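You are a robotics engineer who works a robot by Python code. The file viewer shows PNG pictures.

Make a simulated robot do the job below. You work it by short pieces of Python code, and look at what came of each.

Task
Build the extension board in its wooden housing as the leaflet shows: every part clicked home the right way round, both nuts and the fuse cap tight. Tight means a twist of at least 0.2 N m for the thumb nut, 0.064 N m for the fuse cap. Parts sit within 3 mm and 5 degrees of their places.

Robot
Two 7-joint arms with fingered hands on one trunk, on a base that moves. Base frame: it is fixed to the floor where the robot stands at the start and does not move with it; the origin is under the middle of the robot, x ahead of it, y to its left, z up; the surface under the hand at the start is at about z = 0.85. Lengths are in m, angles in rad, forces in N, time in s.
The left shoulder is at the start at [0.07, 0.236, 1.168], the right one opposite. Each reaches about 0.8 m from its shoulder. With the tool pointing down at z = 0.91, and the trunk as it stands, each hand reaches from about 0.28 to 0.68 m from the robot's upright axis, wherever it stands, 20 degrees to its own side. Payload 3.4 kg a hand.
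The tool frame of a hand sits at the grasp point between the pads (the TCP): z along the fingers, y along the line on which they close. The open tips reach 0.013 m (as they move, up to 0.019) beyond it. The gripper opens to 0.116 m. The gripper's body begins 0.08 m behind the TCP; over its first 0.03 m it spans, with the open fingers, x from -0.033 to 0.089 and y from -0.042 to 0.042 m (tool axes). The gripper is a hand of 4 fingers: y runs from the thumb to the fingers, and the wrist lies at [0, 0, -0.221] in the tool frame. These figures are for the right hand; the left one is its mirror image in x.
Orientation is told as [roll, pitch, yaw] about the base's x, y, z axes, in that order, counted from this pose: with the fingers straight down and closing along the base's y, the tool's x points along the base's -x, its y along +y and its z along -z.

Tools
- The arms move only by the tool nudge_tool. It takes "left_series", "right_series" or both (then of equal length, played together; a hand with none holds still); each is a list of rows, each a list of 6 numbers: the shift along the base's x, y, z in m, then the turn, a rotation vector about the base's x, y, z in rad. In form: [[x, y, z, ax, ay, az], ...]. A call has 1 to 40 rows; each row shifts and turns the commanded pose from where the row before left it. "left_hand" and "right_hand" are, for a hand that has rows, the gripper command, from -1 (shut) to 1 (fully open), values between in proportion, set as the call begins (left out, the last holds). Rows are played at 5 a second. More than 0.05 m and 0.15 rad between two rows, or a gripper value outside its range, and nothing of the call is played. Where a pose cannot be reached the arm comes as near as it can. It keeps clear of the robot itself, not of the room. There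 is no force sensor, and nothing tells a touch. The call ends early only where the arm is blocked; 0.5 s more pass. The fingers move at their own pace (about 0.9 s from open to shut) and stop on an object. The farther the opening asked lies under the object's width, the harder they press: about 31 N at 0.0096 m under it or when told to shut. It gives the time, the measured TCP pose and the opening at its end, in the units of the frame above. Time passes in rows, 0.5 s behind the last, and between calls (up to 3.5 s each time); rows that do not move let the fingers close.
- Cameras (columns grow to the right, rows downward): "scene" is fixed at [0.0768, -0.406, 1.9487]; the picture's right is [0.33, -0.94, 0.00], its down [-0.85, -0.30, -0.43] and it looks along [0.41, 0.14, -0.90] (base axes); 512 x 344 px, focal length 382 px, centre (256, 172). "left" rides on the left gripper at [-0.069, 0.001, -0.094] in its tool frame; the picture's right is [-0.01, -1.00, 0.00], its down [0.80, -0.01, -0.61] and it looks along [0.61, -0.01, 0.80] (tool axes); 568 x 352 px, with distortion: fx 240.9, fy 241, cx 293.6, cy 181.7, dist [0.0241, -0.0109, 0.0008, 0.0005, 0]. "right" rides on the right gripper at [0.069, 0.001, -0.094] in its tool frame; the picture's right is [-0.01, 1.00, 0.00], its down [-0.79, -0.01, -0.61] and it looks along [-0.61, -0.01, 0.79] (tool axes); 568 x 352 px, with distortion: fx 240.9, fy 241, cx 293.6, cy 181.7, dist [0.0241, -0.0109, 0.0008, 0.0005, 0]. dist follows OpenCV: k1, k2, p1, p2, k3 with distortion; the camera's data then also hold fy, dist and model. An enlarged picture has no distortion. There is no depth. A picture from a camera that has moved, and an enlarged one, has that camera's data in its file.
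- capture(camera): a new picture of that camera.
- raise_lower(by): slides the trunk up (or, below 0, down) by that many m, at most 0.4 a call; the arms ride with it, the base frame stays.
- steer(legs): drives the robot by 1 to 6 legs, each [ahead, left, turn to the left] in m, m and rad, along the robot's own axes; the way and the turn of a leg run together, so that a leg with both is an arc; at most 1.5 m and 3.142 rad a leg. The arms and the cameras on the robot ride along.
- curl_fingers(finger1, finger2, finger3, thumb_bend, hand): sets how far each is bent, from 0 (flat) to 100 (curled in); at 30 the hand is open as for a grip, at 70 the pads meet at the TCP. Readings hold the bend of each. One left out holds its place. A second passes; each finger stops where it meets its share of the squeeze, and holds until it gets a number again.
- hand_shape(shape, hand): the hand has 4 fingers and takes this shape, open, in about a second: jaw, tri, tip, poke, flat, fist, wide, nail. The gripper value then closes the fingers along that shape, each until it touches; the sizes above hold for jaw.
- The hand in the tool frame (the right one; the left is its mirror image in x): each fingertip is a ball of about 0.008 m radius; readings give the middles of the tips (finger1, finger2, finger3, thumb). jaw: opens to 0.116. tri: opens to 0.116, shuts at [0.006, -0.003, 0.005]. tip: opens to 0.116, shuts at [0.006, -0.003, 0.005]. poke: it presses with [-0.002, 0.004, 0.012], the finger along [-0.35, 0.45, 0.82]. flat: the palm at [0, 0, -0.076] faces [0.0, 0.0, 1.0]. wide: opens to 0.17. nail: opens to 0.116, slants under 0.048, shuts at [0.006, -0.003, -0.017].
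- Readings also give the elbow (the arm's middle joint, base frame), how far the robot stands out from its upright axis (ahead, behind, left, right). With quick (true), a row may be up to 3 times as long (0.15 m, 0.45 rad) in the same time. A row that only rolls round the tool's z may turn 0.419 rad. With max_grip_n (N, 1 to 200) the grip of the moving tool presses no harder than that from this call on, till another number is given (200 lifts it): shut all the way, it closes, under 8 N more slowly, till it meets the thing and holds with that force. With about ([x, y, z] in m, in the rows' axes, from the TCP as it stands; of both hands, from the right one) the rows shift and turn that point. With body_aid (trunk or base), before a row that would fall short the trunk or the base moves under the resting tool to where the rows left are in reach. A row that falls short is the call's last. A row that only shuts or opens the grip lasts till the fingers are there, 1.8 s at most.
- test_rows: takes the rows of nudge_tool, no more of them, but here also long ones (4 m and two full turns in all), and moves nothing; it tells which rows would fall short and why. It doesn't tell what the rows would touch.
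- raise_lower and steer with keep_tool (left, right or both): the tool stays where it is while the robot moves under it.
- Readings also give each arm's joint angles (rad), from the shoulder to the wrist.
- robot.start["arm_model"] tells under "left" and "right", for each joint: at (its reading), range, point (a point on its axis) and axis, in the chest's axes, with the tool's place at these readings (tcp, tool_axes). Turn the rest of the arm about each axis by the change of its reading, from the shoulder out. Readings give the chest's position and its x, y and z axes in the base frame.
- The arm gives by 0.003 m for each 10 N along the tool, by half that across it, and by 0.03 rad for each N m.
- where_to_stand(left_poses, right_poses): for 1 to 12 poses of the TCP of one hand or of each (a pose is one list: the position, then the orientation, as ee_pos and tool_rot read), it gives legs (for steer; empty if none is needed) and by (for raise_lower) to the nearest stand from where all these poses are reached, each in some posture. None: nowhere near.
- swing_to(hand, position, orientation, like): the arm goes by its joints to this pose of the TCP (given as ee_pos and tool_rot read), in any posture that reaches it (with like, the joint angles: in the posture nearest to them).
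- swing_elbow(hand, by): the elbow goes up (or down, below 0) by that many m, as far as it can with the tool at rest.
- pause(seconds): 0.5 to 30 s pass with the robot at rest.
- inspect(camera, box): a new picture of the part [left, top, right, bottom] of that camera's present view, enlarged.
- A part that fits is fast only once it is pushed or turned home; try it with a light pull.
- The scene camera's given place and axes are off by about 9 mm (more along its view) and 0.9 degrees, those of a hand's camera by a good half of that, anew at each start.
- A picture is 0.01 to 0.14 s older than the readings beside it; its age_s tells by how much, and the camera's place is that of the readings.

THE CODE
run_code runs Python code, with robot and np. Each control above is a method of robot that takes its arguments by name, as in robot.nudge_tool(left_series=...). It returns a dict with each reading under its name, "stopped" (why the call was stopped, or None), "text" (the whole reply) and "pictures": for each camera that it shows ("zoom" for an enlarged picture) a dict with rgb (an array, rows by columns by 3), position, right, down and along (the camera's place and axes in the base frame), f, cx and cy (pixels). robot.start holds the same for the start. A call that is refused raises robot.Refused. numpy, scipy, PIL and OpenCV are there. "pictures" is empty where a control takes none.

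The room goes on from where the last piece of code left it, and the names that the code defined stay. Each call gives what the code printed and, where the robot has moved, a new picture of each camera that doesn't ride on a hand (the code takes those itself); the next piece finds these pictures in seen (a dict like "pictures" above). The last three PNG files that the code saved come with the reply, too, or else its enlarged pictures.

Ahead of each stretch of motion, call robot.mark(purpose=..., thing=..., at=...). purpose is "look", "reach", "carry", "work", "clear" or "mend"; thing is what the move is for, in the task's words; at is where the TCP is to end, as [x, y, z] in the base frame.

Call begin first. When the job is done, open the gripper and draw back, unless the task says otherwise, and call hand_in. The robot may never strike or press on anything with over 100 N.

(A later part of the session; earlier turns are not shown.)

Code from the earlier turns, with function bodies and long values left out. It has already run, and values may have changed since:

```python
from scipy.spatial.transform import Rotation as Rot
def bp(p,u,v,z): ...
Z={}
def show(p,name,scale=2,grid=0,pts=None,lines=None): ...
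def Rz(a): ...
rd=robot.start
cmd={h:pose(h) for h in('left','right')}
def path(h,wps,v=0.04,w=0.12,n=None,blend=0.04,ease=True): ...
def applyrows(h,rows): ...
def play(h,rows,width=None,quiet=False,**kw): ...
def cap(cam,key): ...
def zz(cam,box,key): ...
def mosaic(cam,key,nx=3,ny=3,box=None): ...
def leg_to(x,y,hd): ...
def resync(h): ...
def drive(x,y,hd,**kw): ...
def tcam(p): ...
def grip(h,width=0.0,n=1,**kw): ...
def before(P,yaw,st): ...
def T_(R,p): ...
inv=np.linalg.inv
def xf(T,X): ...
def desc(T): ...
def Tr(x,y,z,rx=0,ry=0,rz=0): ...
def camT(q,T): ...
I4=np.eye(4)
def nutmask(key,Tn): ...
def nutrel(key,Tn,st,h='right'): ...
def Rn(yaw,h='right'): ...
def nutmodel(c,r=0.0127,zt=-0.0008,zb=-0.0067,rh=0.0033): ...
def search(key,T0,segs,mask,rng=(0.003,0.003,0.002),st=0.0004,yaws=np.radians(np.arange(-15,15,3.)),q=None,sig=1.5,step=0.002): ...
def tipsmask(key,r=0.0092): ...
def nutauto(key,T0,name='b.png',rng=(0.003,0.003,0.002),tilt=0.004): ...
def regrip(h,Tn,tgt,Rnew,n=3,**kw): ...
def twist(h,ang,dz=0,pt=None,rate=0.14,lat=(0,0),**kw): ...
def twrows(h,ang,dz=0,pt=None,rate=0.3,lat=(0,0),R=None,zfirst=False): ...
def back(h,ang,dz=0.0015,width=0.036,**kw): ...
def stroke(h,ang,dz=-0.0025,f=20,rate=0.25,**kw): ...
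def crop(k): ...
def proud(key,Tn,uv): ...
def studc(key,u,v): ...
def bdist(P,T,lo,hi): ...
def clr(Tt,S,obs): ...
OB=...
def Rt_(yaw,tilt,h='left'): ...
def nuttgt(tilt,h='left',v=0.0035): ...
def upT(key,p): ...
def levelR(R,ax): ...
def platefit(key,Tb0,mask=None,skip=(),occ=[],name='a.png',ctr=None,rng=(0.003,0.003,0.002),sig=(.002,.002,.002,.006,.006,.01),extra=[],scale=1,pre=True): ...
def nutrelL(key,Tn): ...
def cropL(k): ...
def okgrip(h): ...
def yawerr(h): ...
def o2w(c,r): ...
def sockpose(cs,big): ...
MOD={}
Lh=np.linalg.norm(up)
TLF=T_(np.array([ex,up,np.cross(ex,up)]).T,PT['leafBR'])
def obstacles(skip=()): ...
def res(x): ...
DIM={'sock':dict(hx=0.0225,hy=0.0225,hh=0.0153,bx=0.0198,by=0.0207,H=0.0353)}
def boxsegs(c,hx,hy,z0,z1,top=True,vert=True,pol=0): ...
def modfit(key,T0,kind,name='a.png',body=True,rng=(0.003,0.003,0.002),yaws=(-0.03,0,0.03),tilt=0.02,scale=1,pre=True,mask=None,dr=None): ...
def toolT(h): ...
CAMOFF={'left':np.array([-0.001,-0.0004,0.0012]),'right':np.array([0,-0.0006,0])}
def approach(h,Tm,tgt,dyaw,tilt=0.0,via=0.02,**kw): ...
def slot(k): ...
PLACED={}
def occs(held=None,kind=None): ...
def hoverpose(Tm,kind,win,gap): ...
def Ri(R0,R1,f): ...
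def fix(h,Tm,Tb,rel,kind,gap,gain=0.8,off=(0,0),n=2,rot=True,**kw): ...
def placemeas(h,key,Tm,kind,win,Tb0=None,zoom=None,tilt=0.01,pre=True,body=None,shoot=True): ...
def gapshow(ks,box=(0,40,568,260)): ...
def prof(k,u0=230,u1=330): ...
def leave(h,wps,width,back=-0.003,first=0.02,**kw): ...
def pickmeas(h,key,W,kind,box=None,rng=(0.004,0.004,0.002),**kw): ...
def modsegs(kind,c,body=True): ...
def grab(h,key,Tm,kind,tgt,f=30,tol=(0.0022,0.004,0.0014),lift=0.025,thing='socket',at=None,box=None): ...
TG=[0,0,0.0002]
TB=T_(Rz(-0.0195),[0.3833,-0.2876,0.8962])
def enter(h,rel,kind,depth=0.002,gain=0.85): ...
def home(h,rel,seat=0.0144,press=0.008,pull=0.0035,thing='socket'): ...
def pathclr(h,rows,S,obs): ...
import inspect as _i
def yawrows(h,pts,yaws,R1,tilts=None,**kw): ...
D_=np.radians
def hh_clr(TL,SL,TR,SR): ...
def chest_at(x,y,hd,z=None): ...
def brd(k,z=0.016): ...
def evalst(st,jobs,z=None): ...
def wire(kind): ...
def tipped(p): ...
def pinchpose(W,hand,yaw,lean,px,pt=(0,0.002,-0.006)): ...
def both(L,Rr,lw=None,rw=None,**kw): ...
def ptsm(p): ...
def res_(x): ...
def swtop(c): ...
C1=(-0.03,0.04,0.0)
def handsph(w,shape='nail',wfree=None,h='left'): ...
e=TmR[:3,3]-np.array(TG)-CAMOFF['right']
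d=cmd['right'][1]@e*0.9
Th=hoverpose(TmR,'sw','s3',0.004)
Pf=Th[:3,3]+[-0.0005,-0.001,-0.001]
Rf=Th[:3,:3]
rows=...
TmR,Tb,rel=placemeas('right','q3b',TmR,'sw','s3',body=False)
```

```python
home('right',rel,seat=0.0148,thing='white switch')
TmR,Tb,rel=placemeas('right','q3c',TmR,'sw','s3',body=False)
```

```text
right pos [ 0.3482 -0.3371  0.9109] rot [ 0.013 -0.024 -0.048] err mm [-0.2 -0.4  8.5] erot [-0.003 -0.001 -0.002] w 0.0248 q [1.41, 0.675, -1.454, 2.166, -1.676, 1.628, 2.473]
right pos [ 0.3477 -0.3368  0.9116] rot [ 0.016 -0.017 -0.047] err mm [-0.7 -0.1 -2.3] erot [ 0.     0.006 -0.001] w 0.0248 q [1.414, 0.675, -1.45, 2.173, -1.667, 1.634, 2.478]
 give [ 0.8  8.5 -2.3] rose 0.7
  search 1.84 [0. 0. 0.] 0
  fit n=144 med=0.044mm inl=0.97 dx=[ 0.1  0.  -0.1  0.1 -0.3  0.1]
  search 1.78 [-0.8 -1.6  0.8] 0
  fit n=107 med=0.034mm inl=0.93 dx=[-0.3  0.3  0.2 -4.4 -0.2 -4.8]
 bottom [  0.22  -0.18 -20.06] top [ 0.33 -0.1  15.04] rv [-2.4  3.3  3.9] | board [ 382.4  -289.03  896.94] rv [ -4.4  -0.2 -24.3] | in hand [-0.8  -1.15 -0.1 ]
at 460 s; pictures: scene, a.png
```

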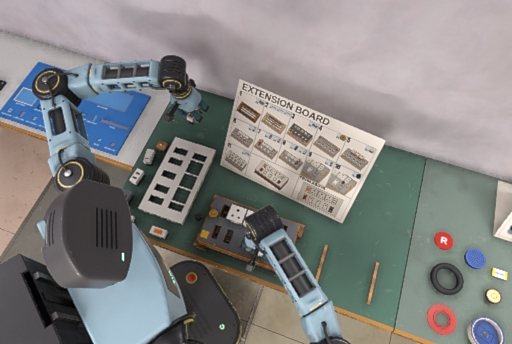

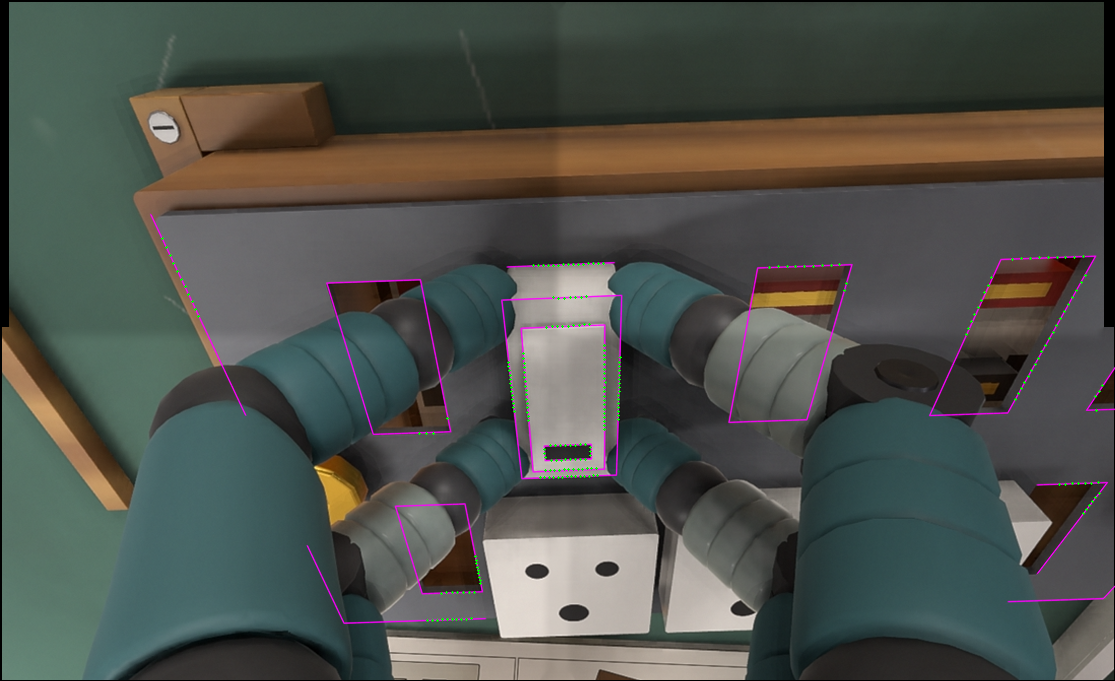

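```python
PLACED['s3']=('sw',slot('s3')@Tr(0,0,0.0148))
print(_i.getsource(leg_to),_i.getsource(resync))
Pb,yb=before((0.303,0.07,0.955),D_(90),C1);print(Pb,np.degrees(yb))
robot.mark(purpose='clear',thing='white switch',at=[float(x) for x in Pb])
P,R=cmd['right'];pre=[[0,0,-.003,0,0,0],[0,0,.001,0,0,0],[0,0,.008,0,0,0],[0,0,.016,0,0,0]]
def after(h,pre,wps,**kw):
    sv_=cmd[h];applyrows(h,pre);rows=path(h,wps,**kw);cmd[h]=sv_;return pre+rows
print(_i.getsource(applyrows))
rows=after('right',pre,[(P+[0.008,0.02,0.04],Rt_(D_(8),0,'right')),(Pb,Rt_(yb,0,'right'))],v=0.03,w=0.13,blend=0.02);print(len(rows),cmd['right'][0],P)
print(robot.test_rows(right_series=rows)['text'][:80])
```

```text
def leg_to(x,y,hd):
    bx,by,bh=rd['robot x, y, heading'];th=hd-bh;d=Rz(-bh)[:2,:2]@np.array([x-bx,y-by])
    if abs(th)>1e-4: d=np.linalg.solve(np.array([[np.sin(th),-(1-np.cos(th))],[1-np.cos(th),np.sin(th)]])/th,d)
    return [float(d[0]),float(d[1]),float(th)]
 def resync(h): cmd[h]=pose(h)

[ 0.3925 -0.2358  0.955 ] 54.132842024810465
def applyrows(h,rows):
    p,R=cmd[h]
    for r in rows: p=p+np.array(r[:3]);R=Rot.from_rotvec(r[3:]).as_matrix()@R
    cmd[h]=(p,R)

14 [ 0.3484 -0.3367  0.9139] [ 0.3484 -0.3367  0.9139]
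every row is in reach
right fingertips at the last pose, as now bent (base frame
at 460 s; pictures: scene
```

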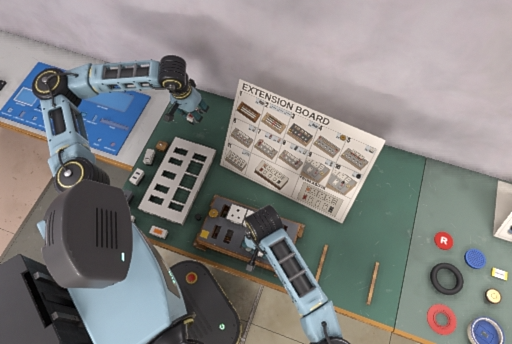

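```python
play('right',rows,width=0.038)
robot.mark(purpose='reach',thing='white switch',at=[0.303,0.07,0.955])
drive(*C1)
cap('right','k0');show(Z['k0'],'a.png',2)
cap('scene','s1');show(Z['s1'],'b.png',2)
```

```text
right pos [ 0.3934 -0.235   0.9556] rot [-0.002  0.006  0.946] err mm [0.9 0.8 0.6] erot [-0.006  0.002  0.001] w 0.039 q [1.517, 0.239, -1.419, 1.943, -1.573, 1.723, 1.7]
base [-0.0303, 0.0455, 0.0] chest [-0.0282, 0.0435, 1.1441] t 465.7
left pos [0.3891 0.4075 0.9734] rot [ 0.003  0.153 -2.708] err mm [0. 0. 0.] erot [0. 0. 0.] w 0.0162 q [1.733, 1.466, -1.58, 2.089, -1.616, 1.616, 2.623]
  elbow [0.0975, 0.5484, 1.1529]
right pos [0.3038 0.0702 0.9555] rot [0.001 0.    1.57 ] err mm [0. 0. 0.] erot [0. 0. 0.] w 0.039 q [1.513, 0.244, -1.417, 1.944, -1.573, 1.719, 1.696]
  elbow [0.3108, -0.232, 1.1332]
at 466 s; pictures: scene, a.png, b.png
```

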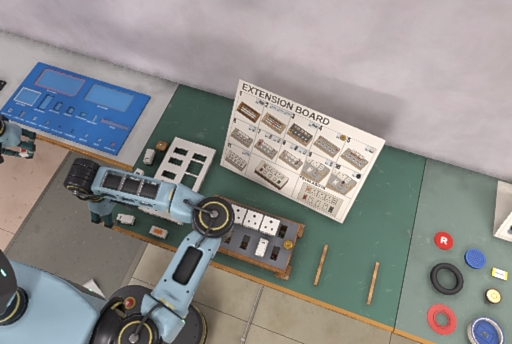

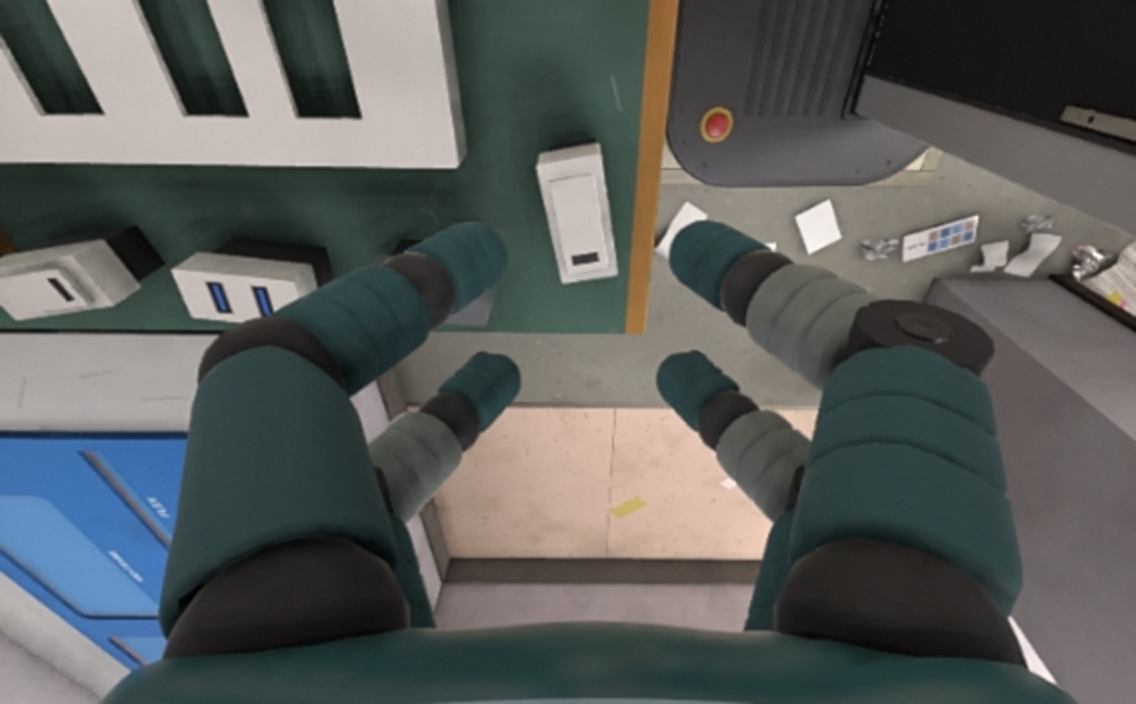

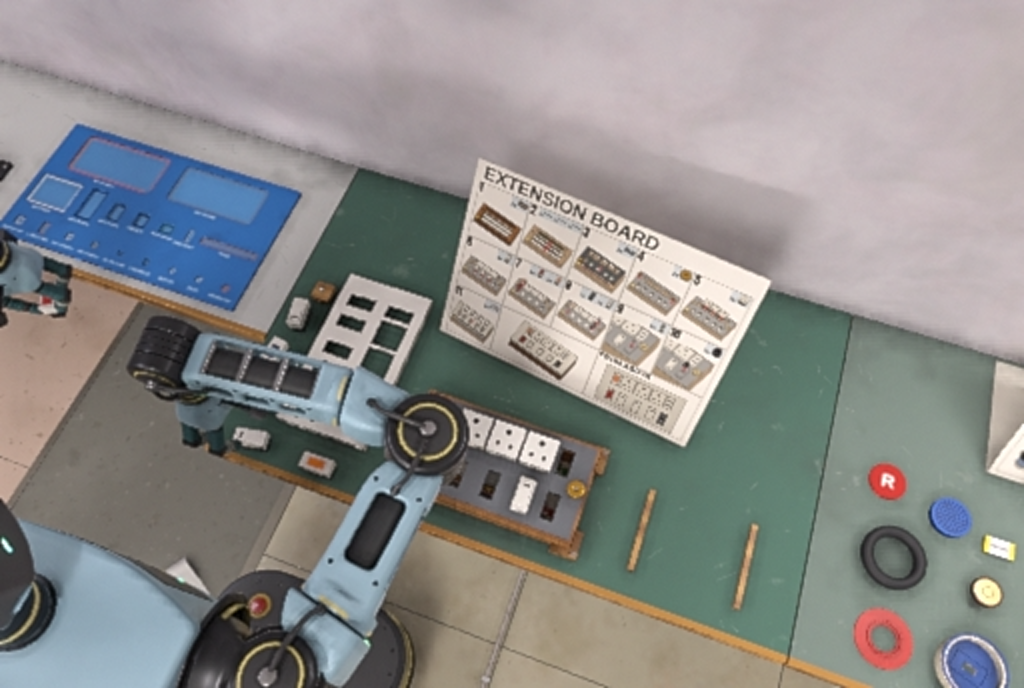

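```python
Tt=toolT('right');qw=camT(tcam(Z['k0']),inv(Tt))
def guess(qw,pa,pb,z=0.884,s=2):
    a=bp(qw,pa[0]/s,pa[1]/s,z);b=bp(qw,pb[0]/s,pb[1]/s,z);c=(a+b)/2;print('  len',np.linalg.norm(b-a));return Tr(c[0],c[1],z,0,0,np.arctan2(b[1]-a[1],b[0]-a[0]))
Wb=guess(qw,(569,162),(590,281));print(desc(Wb))
TmR=pickmeas('right','b0',Wb,'sw');Wb=Tt@TmR;MOD['swB']=Wb
mosaic('right','k1',2,1,[0,90,200,190]);show(Z['k1'],'b.png',1)
```

```text
len 0.04487177403910726
[306.61  69.99 884.  ] rv [   0.     0.  1723.8]
  search 1.86 [-0.5  0.  -1. ] 0
  fit n=258 med=0.061mm inl=0.94 dx=[-0.3 -0.1  0.7 -4.2 -1.6  6.4]
 in tool [ 0.19 -3.86 71.58] world [306.84  69.25 883.73] rv [  -1.7   -4.9 1730.1]
at 466 s; pictures: a.png, b.png
```

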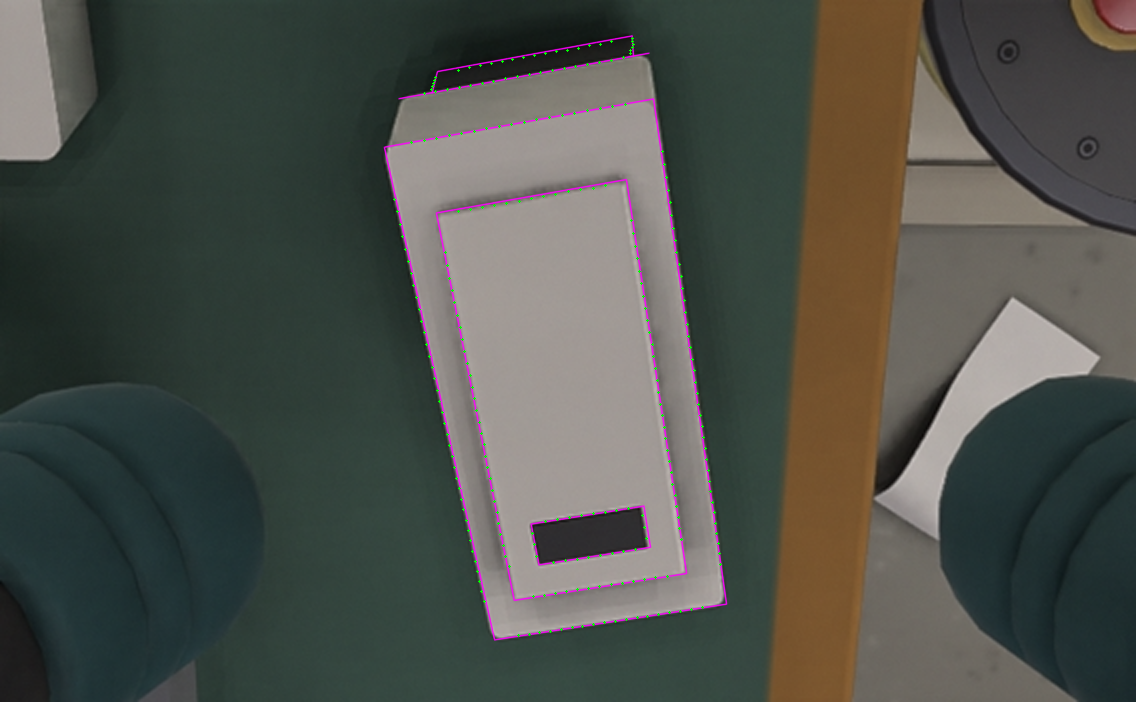

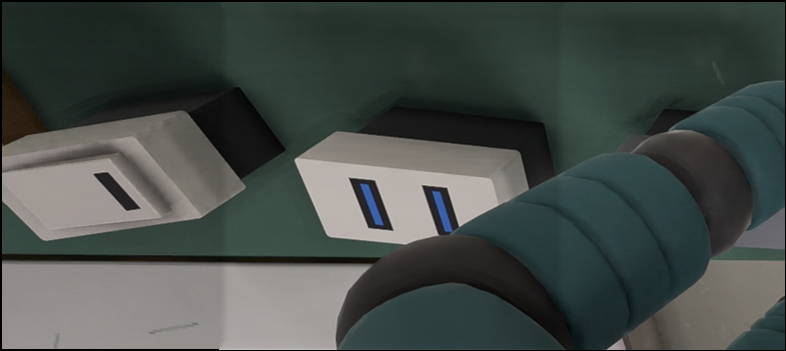

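```python
q1=camT(tcam(Z['k1']),inv(Tt))
Wa=guess(q1,(20,205),(175,178),s=1);Wa=Tt@modfit('k1',inv(Tt)@Wa,'sw',tilt=0.003,rng=(0.005,0.005,0.001),yaws=np.arange(-0.3,0.3,0.05),name='a.png');print('swA',desc(Wa));MOD['swA']=Wa
a=bp(q1,295,158,0.884);b=bp(q1,493,177,0.884);c=bp(q1,327,237,0.884);print(a,b,c,np.linalg.norm(a-b),np.linalg.norm(a-c))
ctr=(b+c)/2;MOD['usb']=Tr(ctr[0],ctr[1],0.884,0,0,np.arctan2(*(a-b)[1::-1]));print(desc(MOD['usb']))
print(bp(qw,492/2,290/2,0.884),bp(qw,488/2,325/2,0.884))
MOD['hold']=Tr(0.369,0.10,0.884);MOD['or']=Tr(0.302,-0.04,0.884,0,0,np.pi/2)
R=Rt_(np.arctan2(Wb[1,0],Wb[0,0]),0,'right')
for w in(0.032,0.038): print(clr(T_(R,Wb[:3,3]),handsph(w,'jaw',h='right'),obstacles(('swB',))))
```

```text
len 0.04334235065402138
  search 1.77 [-1.  1.  1.] 0
  fit n=309 med=0.058mm inl=0.82 dx=[ -0.6  -0.1  -0.4  -0.6   2.8 -16.9]
swA [517.79  93.91 884.59] rv [    4.2     1.2 -2994.9]
[0.4631 0.086  0.884 ] [0.4182 0.0913 0.884 ] [0.4665 0.1078 0.884 ] 0.04525683419126636 0.022123609271804578
[442.33  99.59 884.  ] rv [   0.     0.  -118.4]
[0.3421 0.0958 0.884 ] [0.3459 0.1123 0.884 ]
{'leaf': 272.0, 'wall': 465.6, 'cover': 14.8, 'block': 192.3, 'swA': 133.6, 'usb': 62.9, 'hold': 1.0, 'or': 54.1}
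{'leaf': 271.1, 'wall': 464.0, 'cover': 12.3, 'block': 190.9, 'swA': 132.0, 'usb': 61.6, 'hold': -0.8, 'or': 54.3}
at 466 s; pictures: a.png
```

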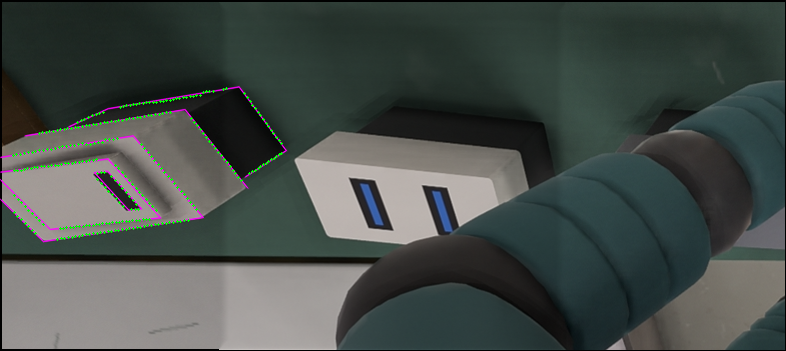

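```python
MOD['hold']=Tr(0.3654,0.098,0.884,0,0,-0.227)
def obstacles(skip=()):
    o={'leaf':(TLF,(-0.002,-0.005,-0.004),(0.422,Lh+0.003,0.004)),'wall':(T_(Rz(-0.0185),[0.8329,0,0]),(0,-2,0),(1,2,3)),'cover':OB['cover'],'block':(I4,(0.555,0.065,0.84),(0.595,0.10,0.872))}
    for k,T in MOD.items():
        if k in skip: continue
        o[k]=(T,(-0.0225,-0.011,-0.035),(0.0225,0.011,0))
        if k!='usb': o[k+'_top']=(T,(-0.017,-0.008,0),(0.017,0.008,0.004)) if k!='hold' else (T,(-0.009,-0.009,0),(0.009,0.009,0.005))
    for k,(kd,T) in PLACED.items():
        if k in skip: continue
        D=DIM[kd];o[k]=(TB@T,(-D['hx'],-D['hy'],-D['hh']),(D['hx'],D['hy'],0))
        if D.get('over',0): o[k+'_top']=(TB@T,(-0.017,-0.008,0),(0.017,0.008,D['over']))
    for k,(x,y) in(('nutL',(0.014,0.115)),('nutR',(0,-0.115))): o[k]=(TB@Tr(x,y,0),(-0.0115,-0.0115,0),(0.0115,0.0115,0.008))
    return {k:v for k,v in o.items() if k not in skip}
print(clr(T_(R,Wb[:3,3]),handsph(0.029,'jaw',h='right'),obstacles(('swB',))))
robot.mark(purpose='reach',thing='white switch',at=[float(x) for x in Wb[:3,3]])
TmR=approach('right',TmR,[0,0,0.016],0,via=0,width=0.030)
TmR=pickmeas('right','b1',toolT('right')@TmR,'sw',box=[165,70,415,225]);print(rd['right_fingertips'])
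```

```text
{'leaf': 272.5, 'wall': 466.5, 'cover': 15.7, 'block': 193.1, 'swA': 135.5, 'swA_top': 140.0, 'usb': 65.6, 'hold': 1.6, 'hold_top': 9.3, 'or': 54.6, 'or_top': 60.1, 'b2': 263.6, 'b1': 218.4, 'b3': 310.3, 's3': 311.6, 's3_top': 314.0, 'nutL': 172.0, 'nutR': 380.1}
  move [  3.2  -0.3 -55.6]
right pos [0.3059 0.0682 0.9004] rot [-0.003  0.002  1.729] err mm [-1.1 -1.7  0.5] erot [-0.002 -0.003 -0.001] w 0.0291 q [1.436, 0.26, -1.527, 1.951, -1.695, 1.628, 1.525]
  search 1.7 [ 0.  -0.5 -0.5] 0
  fit n=265 med=0.046mm inl=0.82 dx=[-0.2 -0.2  1.1  0.1  5.2 -2.5]
 in tool [-1.17 -2.1  15.49] world [307.56  69.14 884.34] rv [  -6.2   -0.9 1727.6]
[[0.0193, 0.0234, 0.0051], [-0.0179, 0.0233, 0.0049], [-0.0189, -0.023, 0.0049], [0.0195, -0.0233, 0.0051]]
at 468 s; pictures: scene, a.png
```

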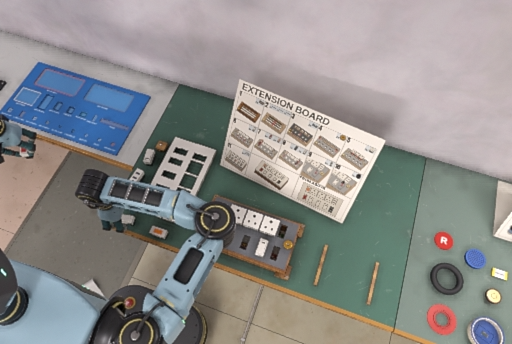

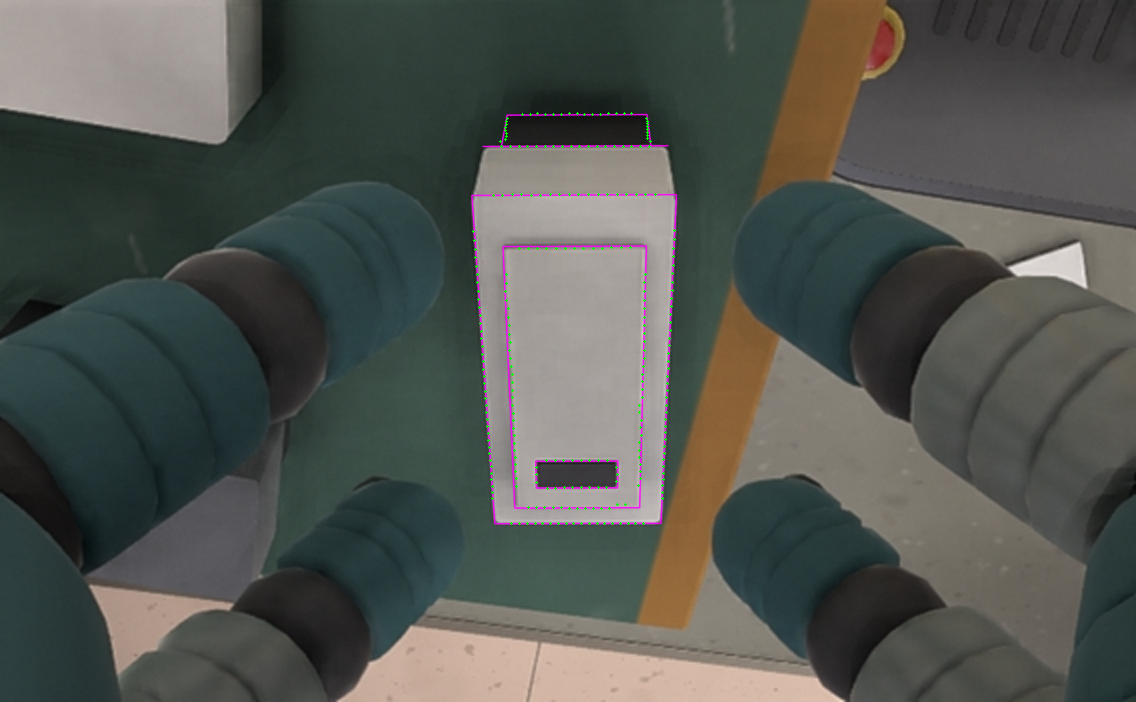

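```python
TmR=approach('right',TmR,[0,-0.0004,0.0],0,via=0,n=3)
Th=hoverpose(inv(T_(Rt_(0,0,'right'),[0,0,0])),'sw','s2',0.004)
T2=grab('right','b2',TmR,'sw',[0,0,0],f=30,tol=(0.0022,0.002,0.0014),lift=0.03,thing='white switch',at=Th[:3,3])
if T2 is not None: TmR=T2;MOD.pop('swB')
```

```text
move [  1.    1.3 -15.5]
right pos [0.3075 0.0706 0.8848] rot [-0.003  0.003  1.727] err mm [-0.4 -0.6  0.4] erot [-0.002 -0.003 -0.001] w 0.0291 q [1.415, 0.251, -1.553, 1.93, -1.726, 1.606, 1.517]
  search 1.65 [-0.5  1.  -1. ] 0
  fit n=265 med=0.036mm inl=0.83 dx=[-0.2  0.   0.7 -0.7  2.2  0.2]
 off [1.  0.9 1. ]
[[0.0196, 0.017, 0.0047], [-0.0189, 0.0167, 0.0042], [-0.019, -0.0143, 0.0042], [0.0188, -0.0139, 0.0035]]
right pos [0.3077 0.0699 0.9141] rot [-0.003  0.002  1.729] err mm [-0.2 -1.3 -0.3] erot [-0.002 -0.003  0.001] w 0.018 q [1.457, 0.248, -1.499, 1.937, -1.665, 1.653, 1.524]
  search 1.6 [0.5 0.  0. ] 0
  fit n=162 med=0.037mm inl=0.81 dx=[ -0.5   0.2   1.  -23.    9.3 -19.1]
 in hand [1.   0.42 0.07] rv [   32.4 -3128.8   -36.9] [[0.0196, 0.017, 0.0047], [-0.0189, 0.0167, 0.0042], [-0.019, -0.0143, 0.0042], [0.0188, -0.0139, 0.0035]]
at 471 s; pictures: scene, b.png, a.png
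```

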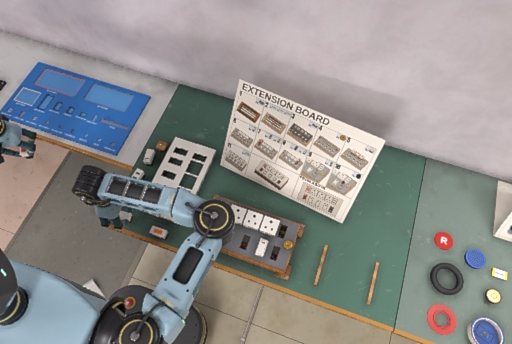

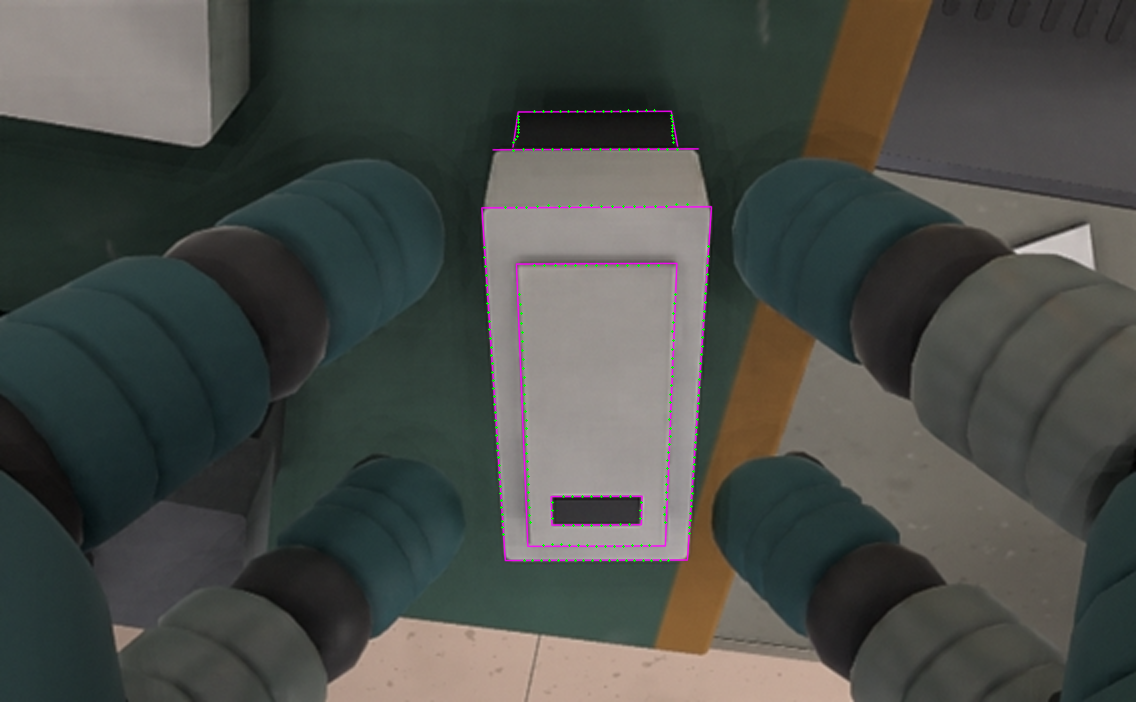

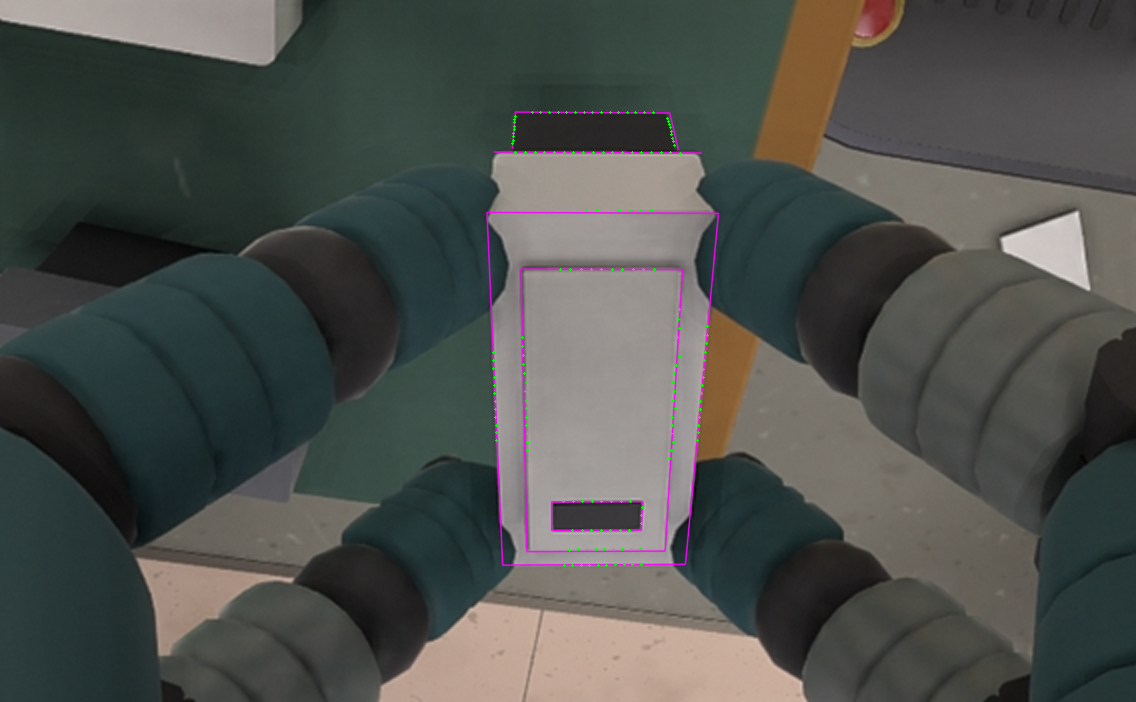

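```python
def objclr(h,rows,Tm,kind,obs):
    p,R=cmd[h];p=p.copy();best={};X0=np.concatenate([np.linspace(l[i],l[i+1],4) for l in map(np.array,wire(kind)) for i in range(len(l)-1)])
    for r in rows:
        for f in(0.5,0.5):
            p=p+np.array(r[:3])*f;R=Rot.from_rotvec(np.array(r[3:])*f).as_matrix()@R;X=xf(T_(R,p)@Tm,X0)
            for k,o in obs.items(): best[k]=min(best.get(k,1e9),round(float(bdist(X,*o).min()*1000),1))
    return {k:v for k,v in best.items() if v<15}
PLATE={'plate':(TB,(-0.07,-0.14,-0.05),(0.07,0.14,0))}
Th=hoverpose(TmR,'sw','s2',0.004);Pf=Th[:3,3]+[0,0,-0.001];Rf=Th[:3,:3]
rows=path('right',[((0.31,0.045,0.945),Rt_(D_(90),0,'right')),((0.335,-0.14,0.958),Rt_(D_(35),0,'right')),(Pf+[0,0.012,0.018],Rf),(Pf,Rf)],v=0.04,w=0.14,blend=0.025)
print(len(rows),pathclr('right',rows,handsph(0.017,'jaw',h='right'),obstacles()),objclr('right',rows,TmR,'sw',{**obstacles(),**PLATE}))
t=robot.test_rows(right_series=rows)['text'];print(t[:60])
if t.startswith('every row'):
    play('right',rows)
    TmR,Tb,rel=placemeas('right','q2',TmR,'sw','s2')
```

```text
15 {'b2': 19.6, 'b1': 23.1, 'b3': 22.8, 's3': 20.1, 's3_top': 20.0} {'plate': 3.0}
every row is in reach
right fingertips at the last pose, as 
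right pos [ 0.3536 -0.2905  0.9348] rot [ 0.024 -0.009  0.001] err mm [ 2.2 -3.1  0.4] erot [ 0.001  0.004 -0.   ] w 0.0178 q [1.344, 1.468, -1.297, 2.15, -1.553, 1.602, 2.248]
  search 1.79 [ 0.  -0.5  0. ] 0
  fit n=164 med=0.051mm inl=0.95 dx=[ 0.   0.3  0.  -3.9 -4.1  1.2]
  search 1.91 [-0.4 -2.   2. ] 0
  fit n=134 med=0.060mm inl=0.96 dx=[-0.2  0.3  0.3 -2.8 -2.9 -4.3]
 bottom [ 2.35 -2.11  0.77] top [ 2.39 -2.02 35.87] rv [-2.5  1.3  7.1] | board [ 382.71 -289.43  898.55] rv [ -2.8  -2.9 -23.8] | in hand [0.99 0.25 0.04]
at 475 s; pictures: scene, a.png
```

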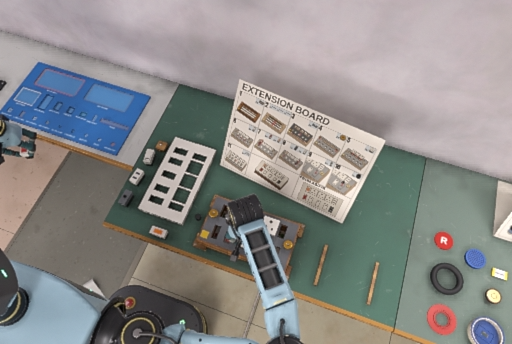

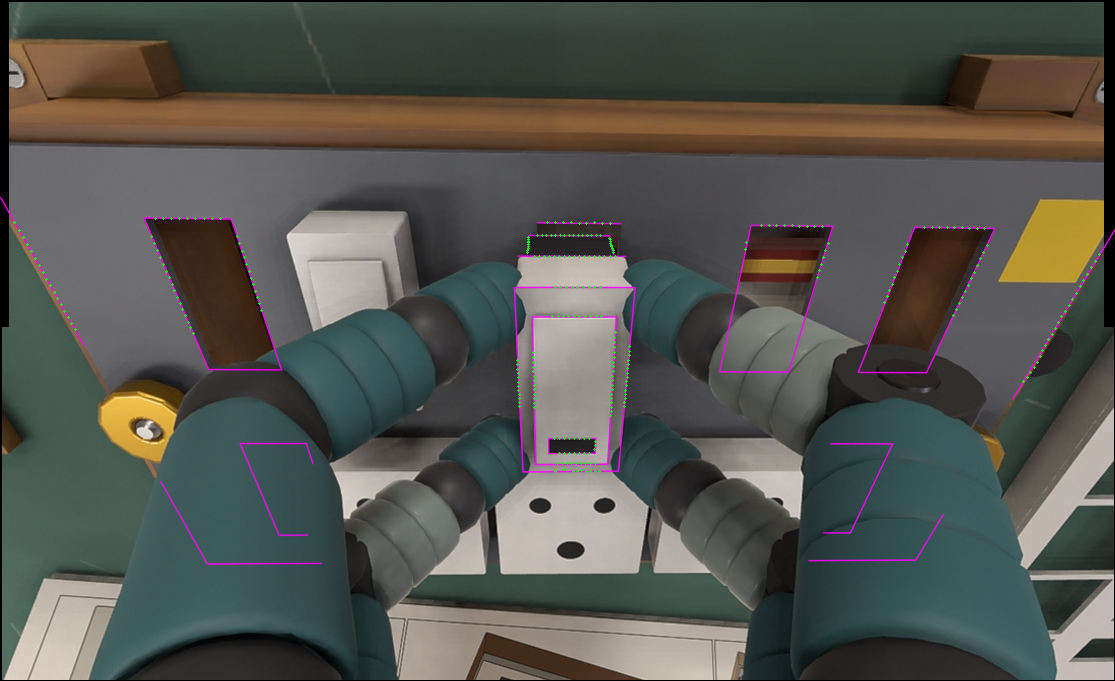

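```python
fix('right',TmR,Tb,rel,'sw',0.0015,gain=0.8)
TmR,Tb,rel=placemeas('right','q2b',TmR,'sw','s2')
```

```text
fix [-1.84  1.73  0.73] [ 2.5 -1.4 -7.1]
right pos [ 0.3508 -0.2876  0.9351] rot [ 0.023 -0.014 -0.01 ] err mm [ 1.3 -1.8  0. ] erot [-0.003  0.    -0.004] w 0.0178 q [1.346, 1.475, -1.293, 2.168, -1.552, 1.599, 2.269]
  search 1.74 [0. 0. 0.] 0
  fit n=164 med=0.046mm inl=0.92 dx=[-0.  -0.   0.1 -4.3 -0.6 -0.9]
  search 1.91 [-1.2 -2.4  0.8] 0
  fit n=125 med=0.043mm inl=1.00 dx=[ 0.   0.4 -0.1 -4.5  0.9  2.8]
 bottom [0.69 0.8  2.62] top [ 0.4   0.94 37.71] rv [-3.7 -8.4 -2.8] | board [ 382.09 -289.71  896.87] rv [ -4.5   0.9 -24.7] | in hand [ 1.03  0.25 -0.07]
at 476 s; pictures: scene, a.png
```

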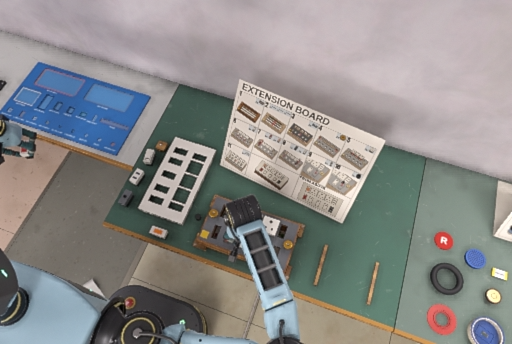

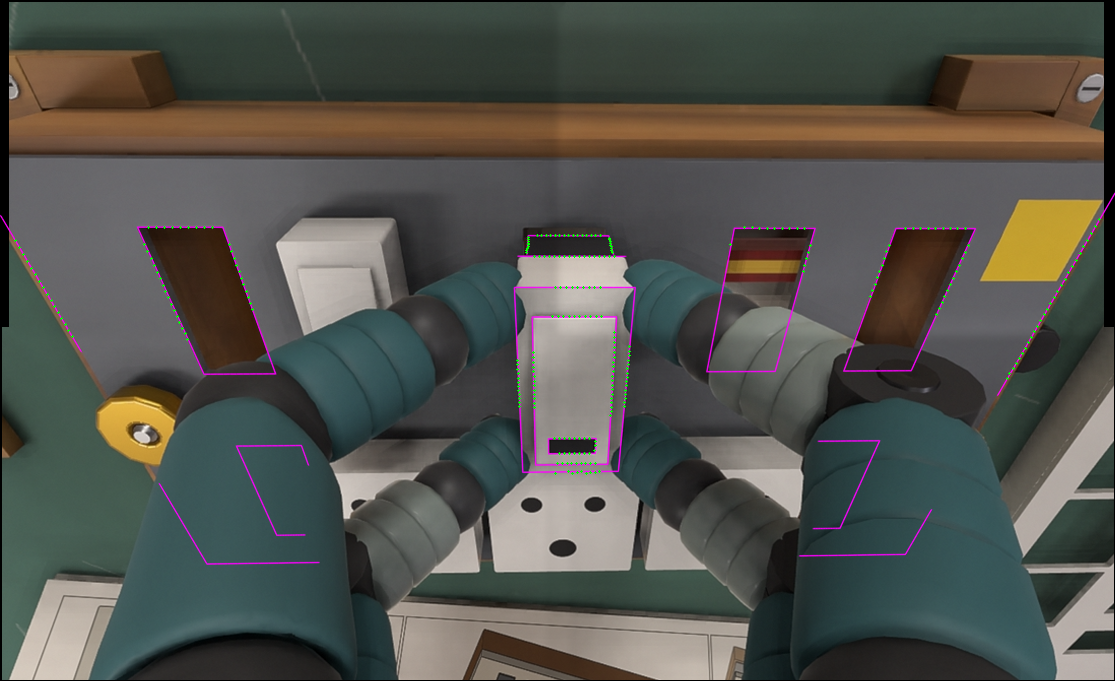

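```python
enter('right',rel,'sw',depth=0.003,gain=0.75)
TmR,Tb,rel=placemeas('right','q2c',TmR,'sw','s2',body=False)
if rel[2,3]<0.0335:
    home('right',rel,seat=0.0148,thing='white switch')
    TmR,Tb,rel=placemeas('right','q2d',TmR,'sw','s2',body=False)
```

```text
right pos [ 0.3511 -0.2892  0.929 ] rot [ 0.023 -0.014 -0.008] err mm [ 2.1 -2.9 -0.5] erot [-0.003  0.    -0.005] w 0.0178 q [1.333, 1.48, -1.3, 2.171, -1.562, 1.583, 2.265]
  search 1.87 [ 0.5  0.  -1. ] 0
  fit n=132 med=0.028mm inl=0.93 dx=[-0.4 -0.   0.9  0.1 -1.9  1.8]
  search 1.9 [-0.4 -2.   0.4] 0
  fit n=108 med=0.038mm inl=0.99 dx=[-0.2  0.3  0.1 -3.3  1.   3.4]
 bottom [-0.11 -0.03 -3.13] top [-0.49  0.1  31.96] rv [ -3.8 -11.   -0.2] | board [ 382.7  -289.43  896.68] rv [ -3.3   1.  -24.1] | in hand [0.97 0.23 0.01]
right pos [ 0.3517 -0.2892  0.9112] rot [ 0.019 -0.017 -0.009] err mm [ 2.7 -2.9  6.9] erot [-0.007 -0.003 -0.006] w 0.019 q [1.295, 1.471, -1.321, 2.166, -1.604, 1.539, 2.269]
right pos [ 0.3501 -0.2876  0.9113] rot [ 0.023 -0.015 -0.008] err mm [ 1.1 -1.3 -4.5] erot [-0.003 -0.001 -0.005] w 0.0185 q [1.297, 1.478, -1.316, 2.175, -1.595, 1.543, 2.271]
 give [-0.5  6.9 -4.5] rose 0.1
  search 1.8 [ 0.5 -0.5 -1. ] 0
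  fit n=128 med=0.050mm inl=0.95 dx=[-0.3  0.2  0.9  0.1 -0.  -1.7]
  search 1.89 [-1.2 -2.   1.2] 0
  fit n=81 med=0.028mm inl=0.90 dx=[ 0.2  0.4 -0.2 -3.  -3.5 -3.1]
 bottom [  0.48  -0.07 -20.25] top [ 0.31  0.2  14.85] rv [-7.7 -4.8 -3.4] | board [ 382.27 -289.29  897.34] rv [ -3.1  -3.5 -22.6] | in hand [ 0.8  -0.13  0.08]
at 480 s; pictures: scene, a.png
```

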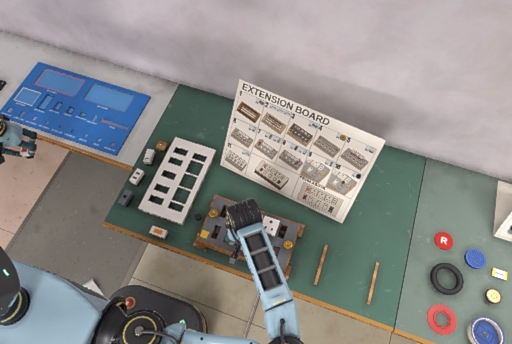

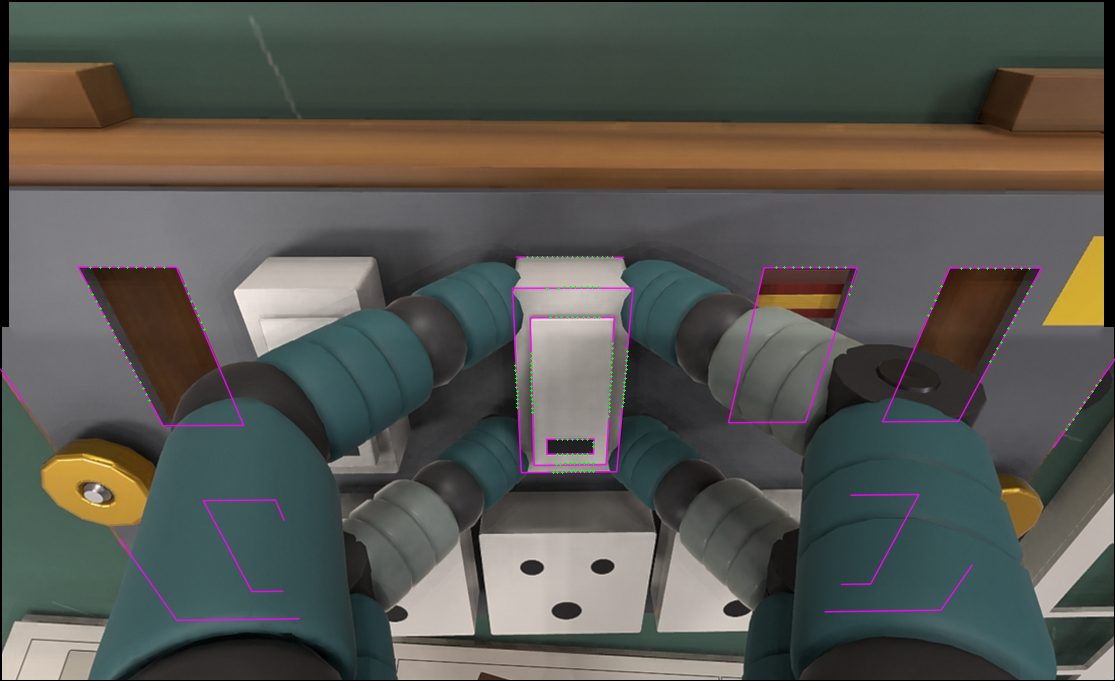

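```python
PLACED['s2']=('sw',slot('s2')@Tr(0,0,0.0148))
print(clr(toolT('right'),handsph(0.032,'jaw',h='right'),obstacles(('s2',))))
ya=np.arctan2(Wa[1,0],Wa[0,0])+np.pi;Ra=Rt_(ya,0,'right');P=cmd['right'][0]
pre=[[0,0,-.004,0,0,0],[0,0,.001,0,0,0],[0,0,.008,0,0,0],[0,0,.016,0,0,0]]
rows=after('right',pre,[(P+[0.012,0.03,0.036],None),((0.44,-0.08,0.95),Rt_(ya/2,0,'right')),(Wa[:3,3]+[-0.01,-0.02,0.045],Ra),(Wa[:3,3]+[0,0,0.028],Ra)],v=0.045,w=0.13,blend=0.03)
print(len(rows),pathclr('right',rows,handsph(0.032,'jaw',h='right'),obstacles(('s2',))))
t=robot.test_rows(right_series=rows)['text'];print(t[:60])
if t.startswith('every row'):
    robot.mark(purpose='clear',thing='white switch',at=[float(P[0]),float(P[1]),float(P[2]+0.021)])
    play('right',rows[:4],width=0.032,quiet=True)
    robot.mark(purpose='reach',thing='white switch',at=[float(x) for x in Wa[:3,3]])
    play('right',rows[4:],width=0.036)
    TmR=pickmeas('right','a0',Wa,'sw');Wa=toolT('right')@TmR;MOD['swA']=Wa
    cap('right','a1');show(Z['a1'],'b.png',2)
```

```text
{'leaf': 166.7, 'wall': 420.2, 'cover': 163.4, 'block': 354.3, 'swA': 339.9, 'swA_top': 344.5, 'usb': 331.2, 'hold': 319.0, 'hold_top': 322.6, 'or': 179.3, 'or_top': 183.5, 'b2': 15.8, 'b1': 16.4, 'b3': 15.5, 's3': 0.8, 's3_top': -0.1, 'nutL': 63.3, 'nutR': 57.4}
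16 {'swA': 17.0, 'swA_top': 16.1, 'b2': 17.1, 'b1': 17.8, 'b3': 17.0, 's3': 1.8, 's3_top': 1.1}
every row is in reach
right fingertips at the last pose, as 
right pos [0.5192 0.0936 0.9092] rot [-0.002  0.     0.145] err mm [ 1.4 -0.3 -3.4] erot [-0.002 -0.    -0.002] w 0.0354 q [1.494, -0.143, -1.461, 0.761, -1.712, 1.597, 2.32]
  search 1.83 [ 0.  -0.5  0. ] 0
  fit n=259 med=0.035mm inl=0.93 dx=[-0.2 -0.  -0.3  2.5 -3.5 -2.6]
 in tool [ 1.55  1.08 25.  ] world [517.94  94.48 884.32] rv [   -0.9    -2.8 -2997.4]
at 484 s; pictures: scene, a.png, b.png
```

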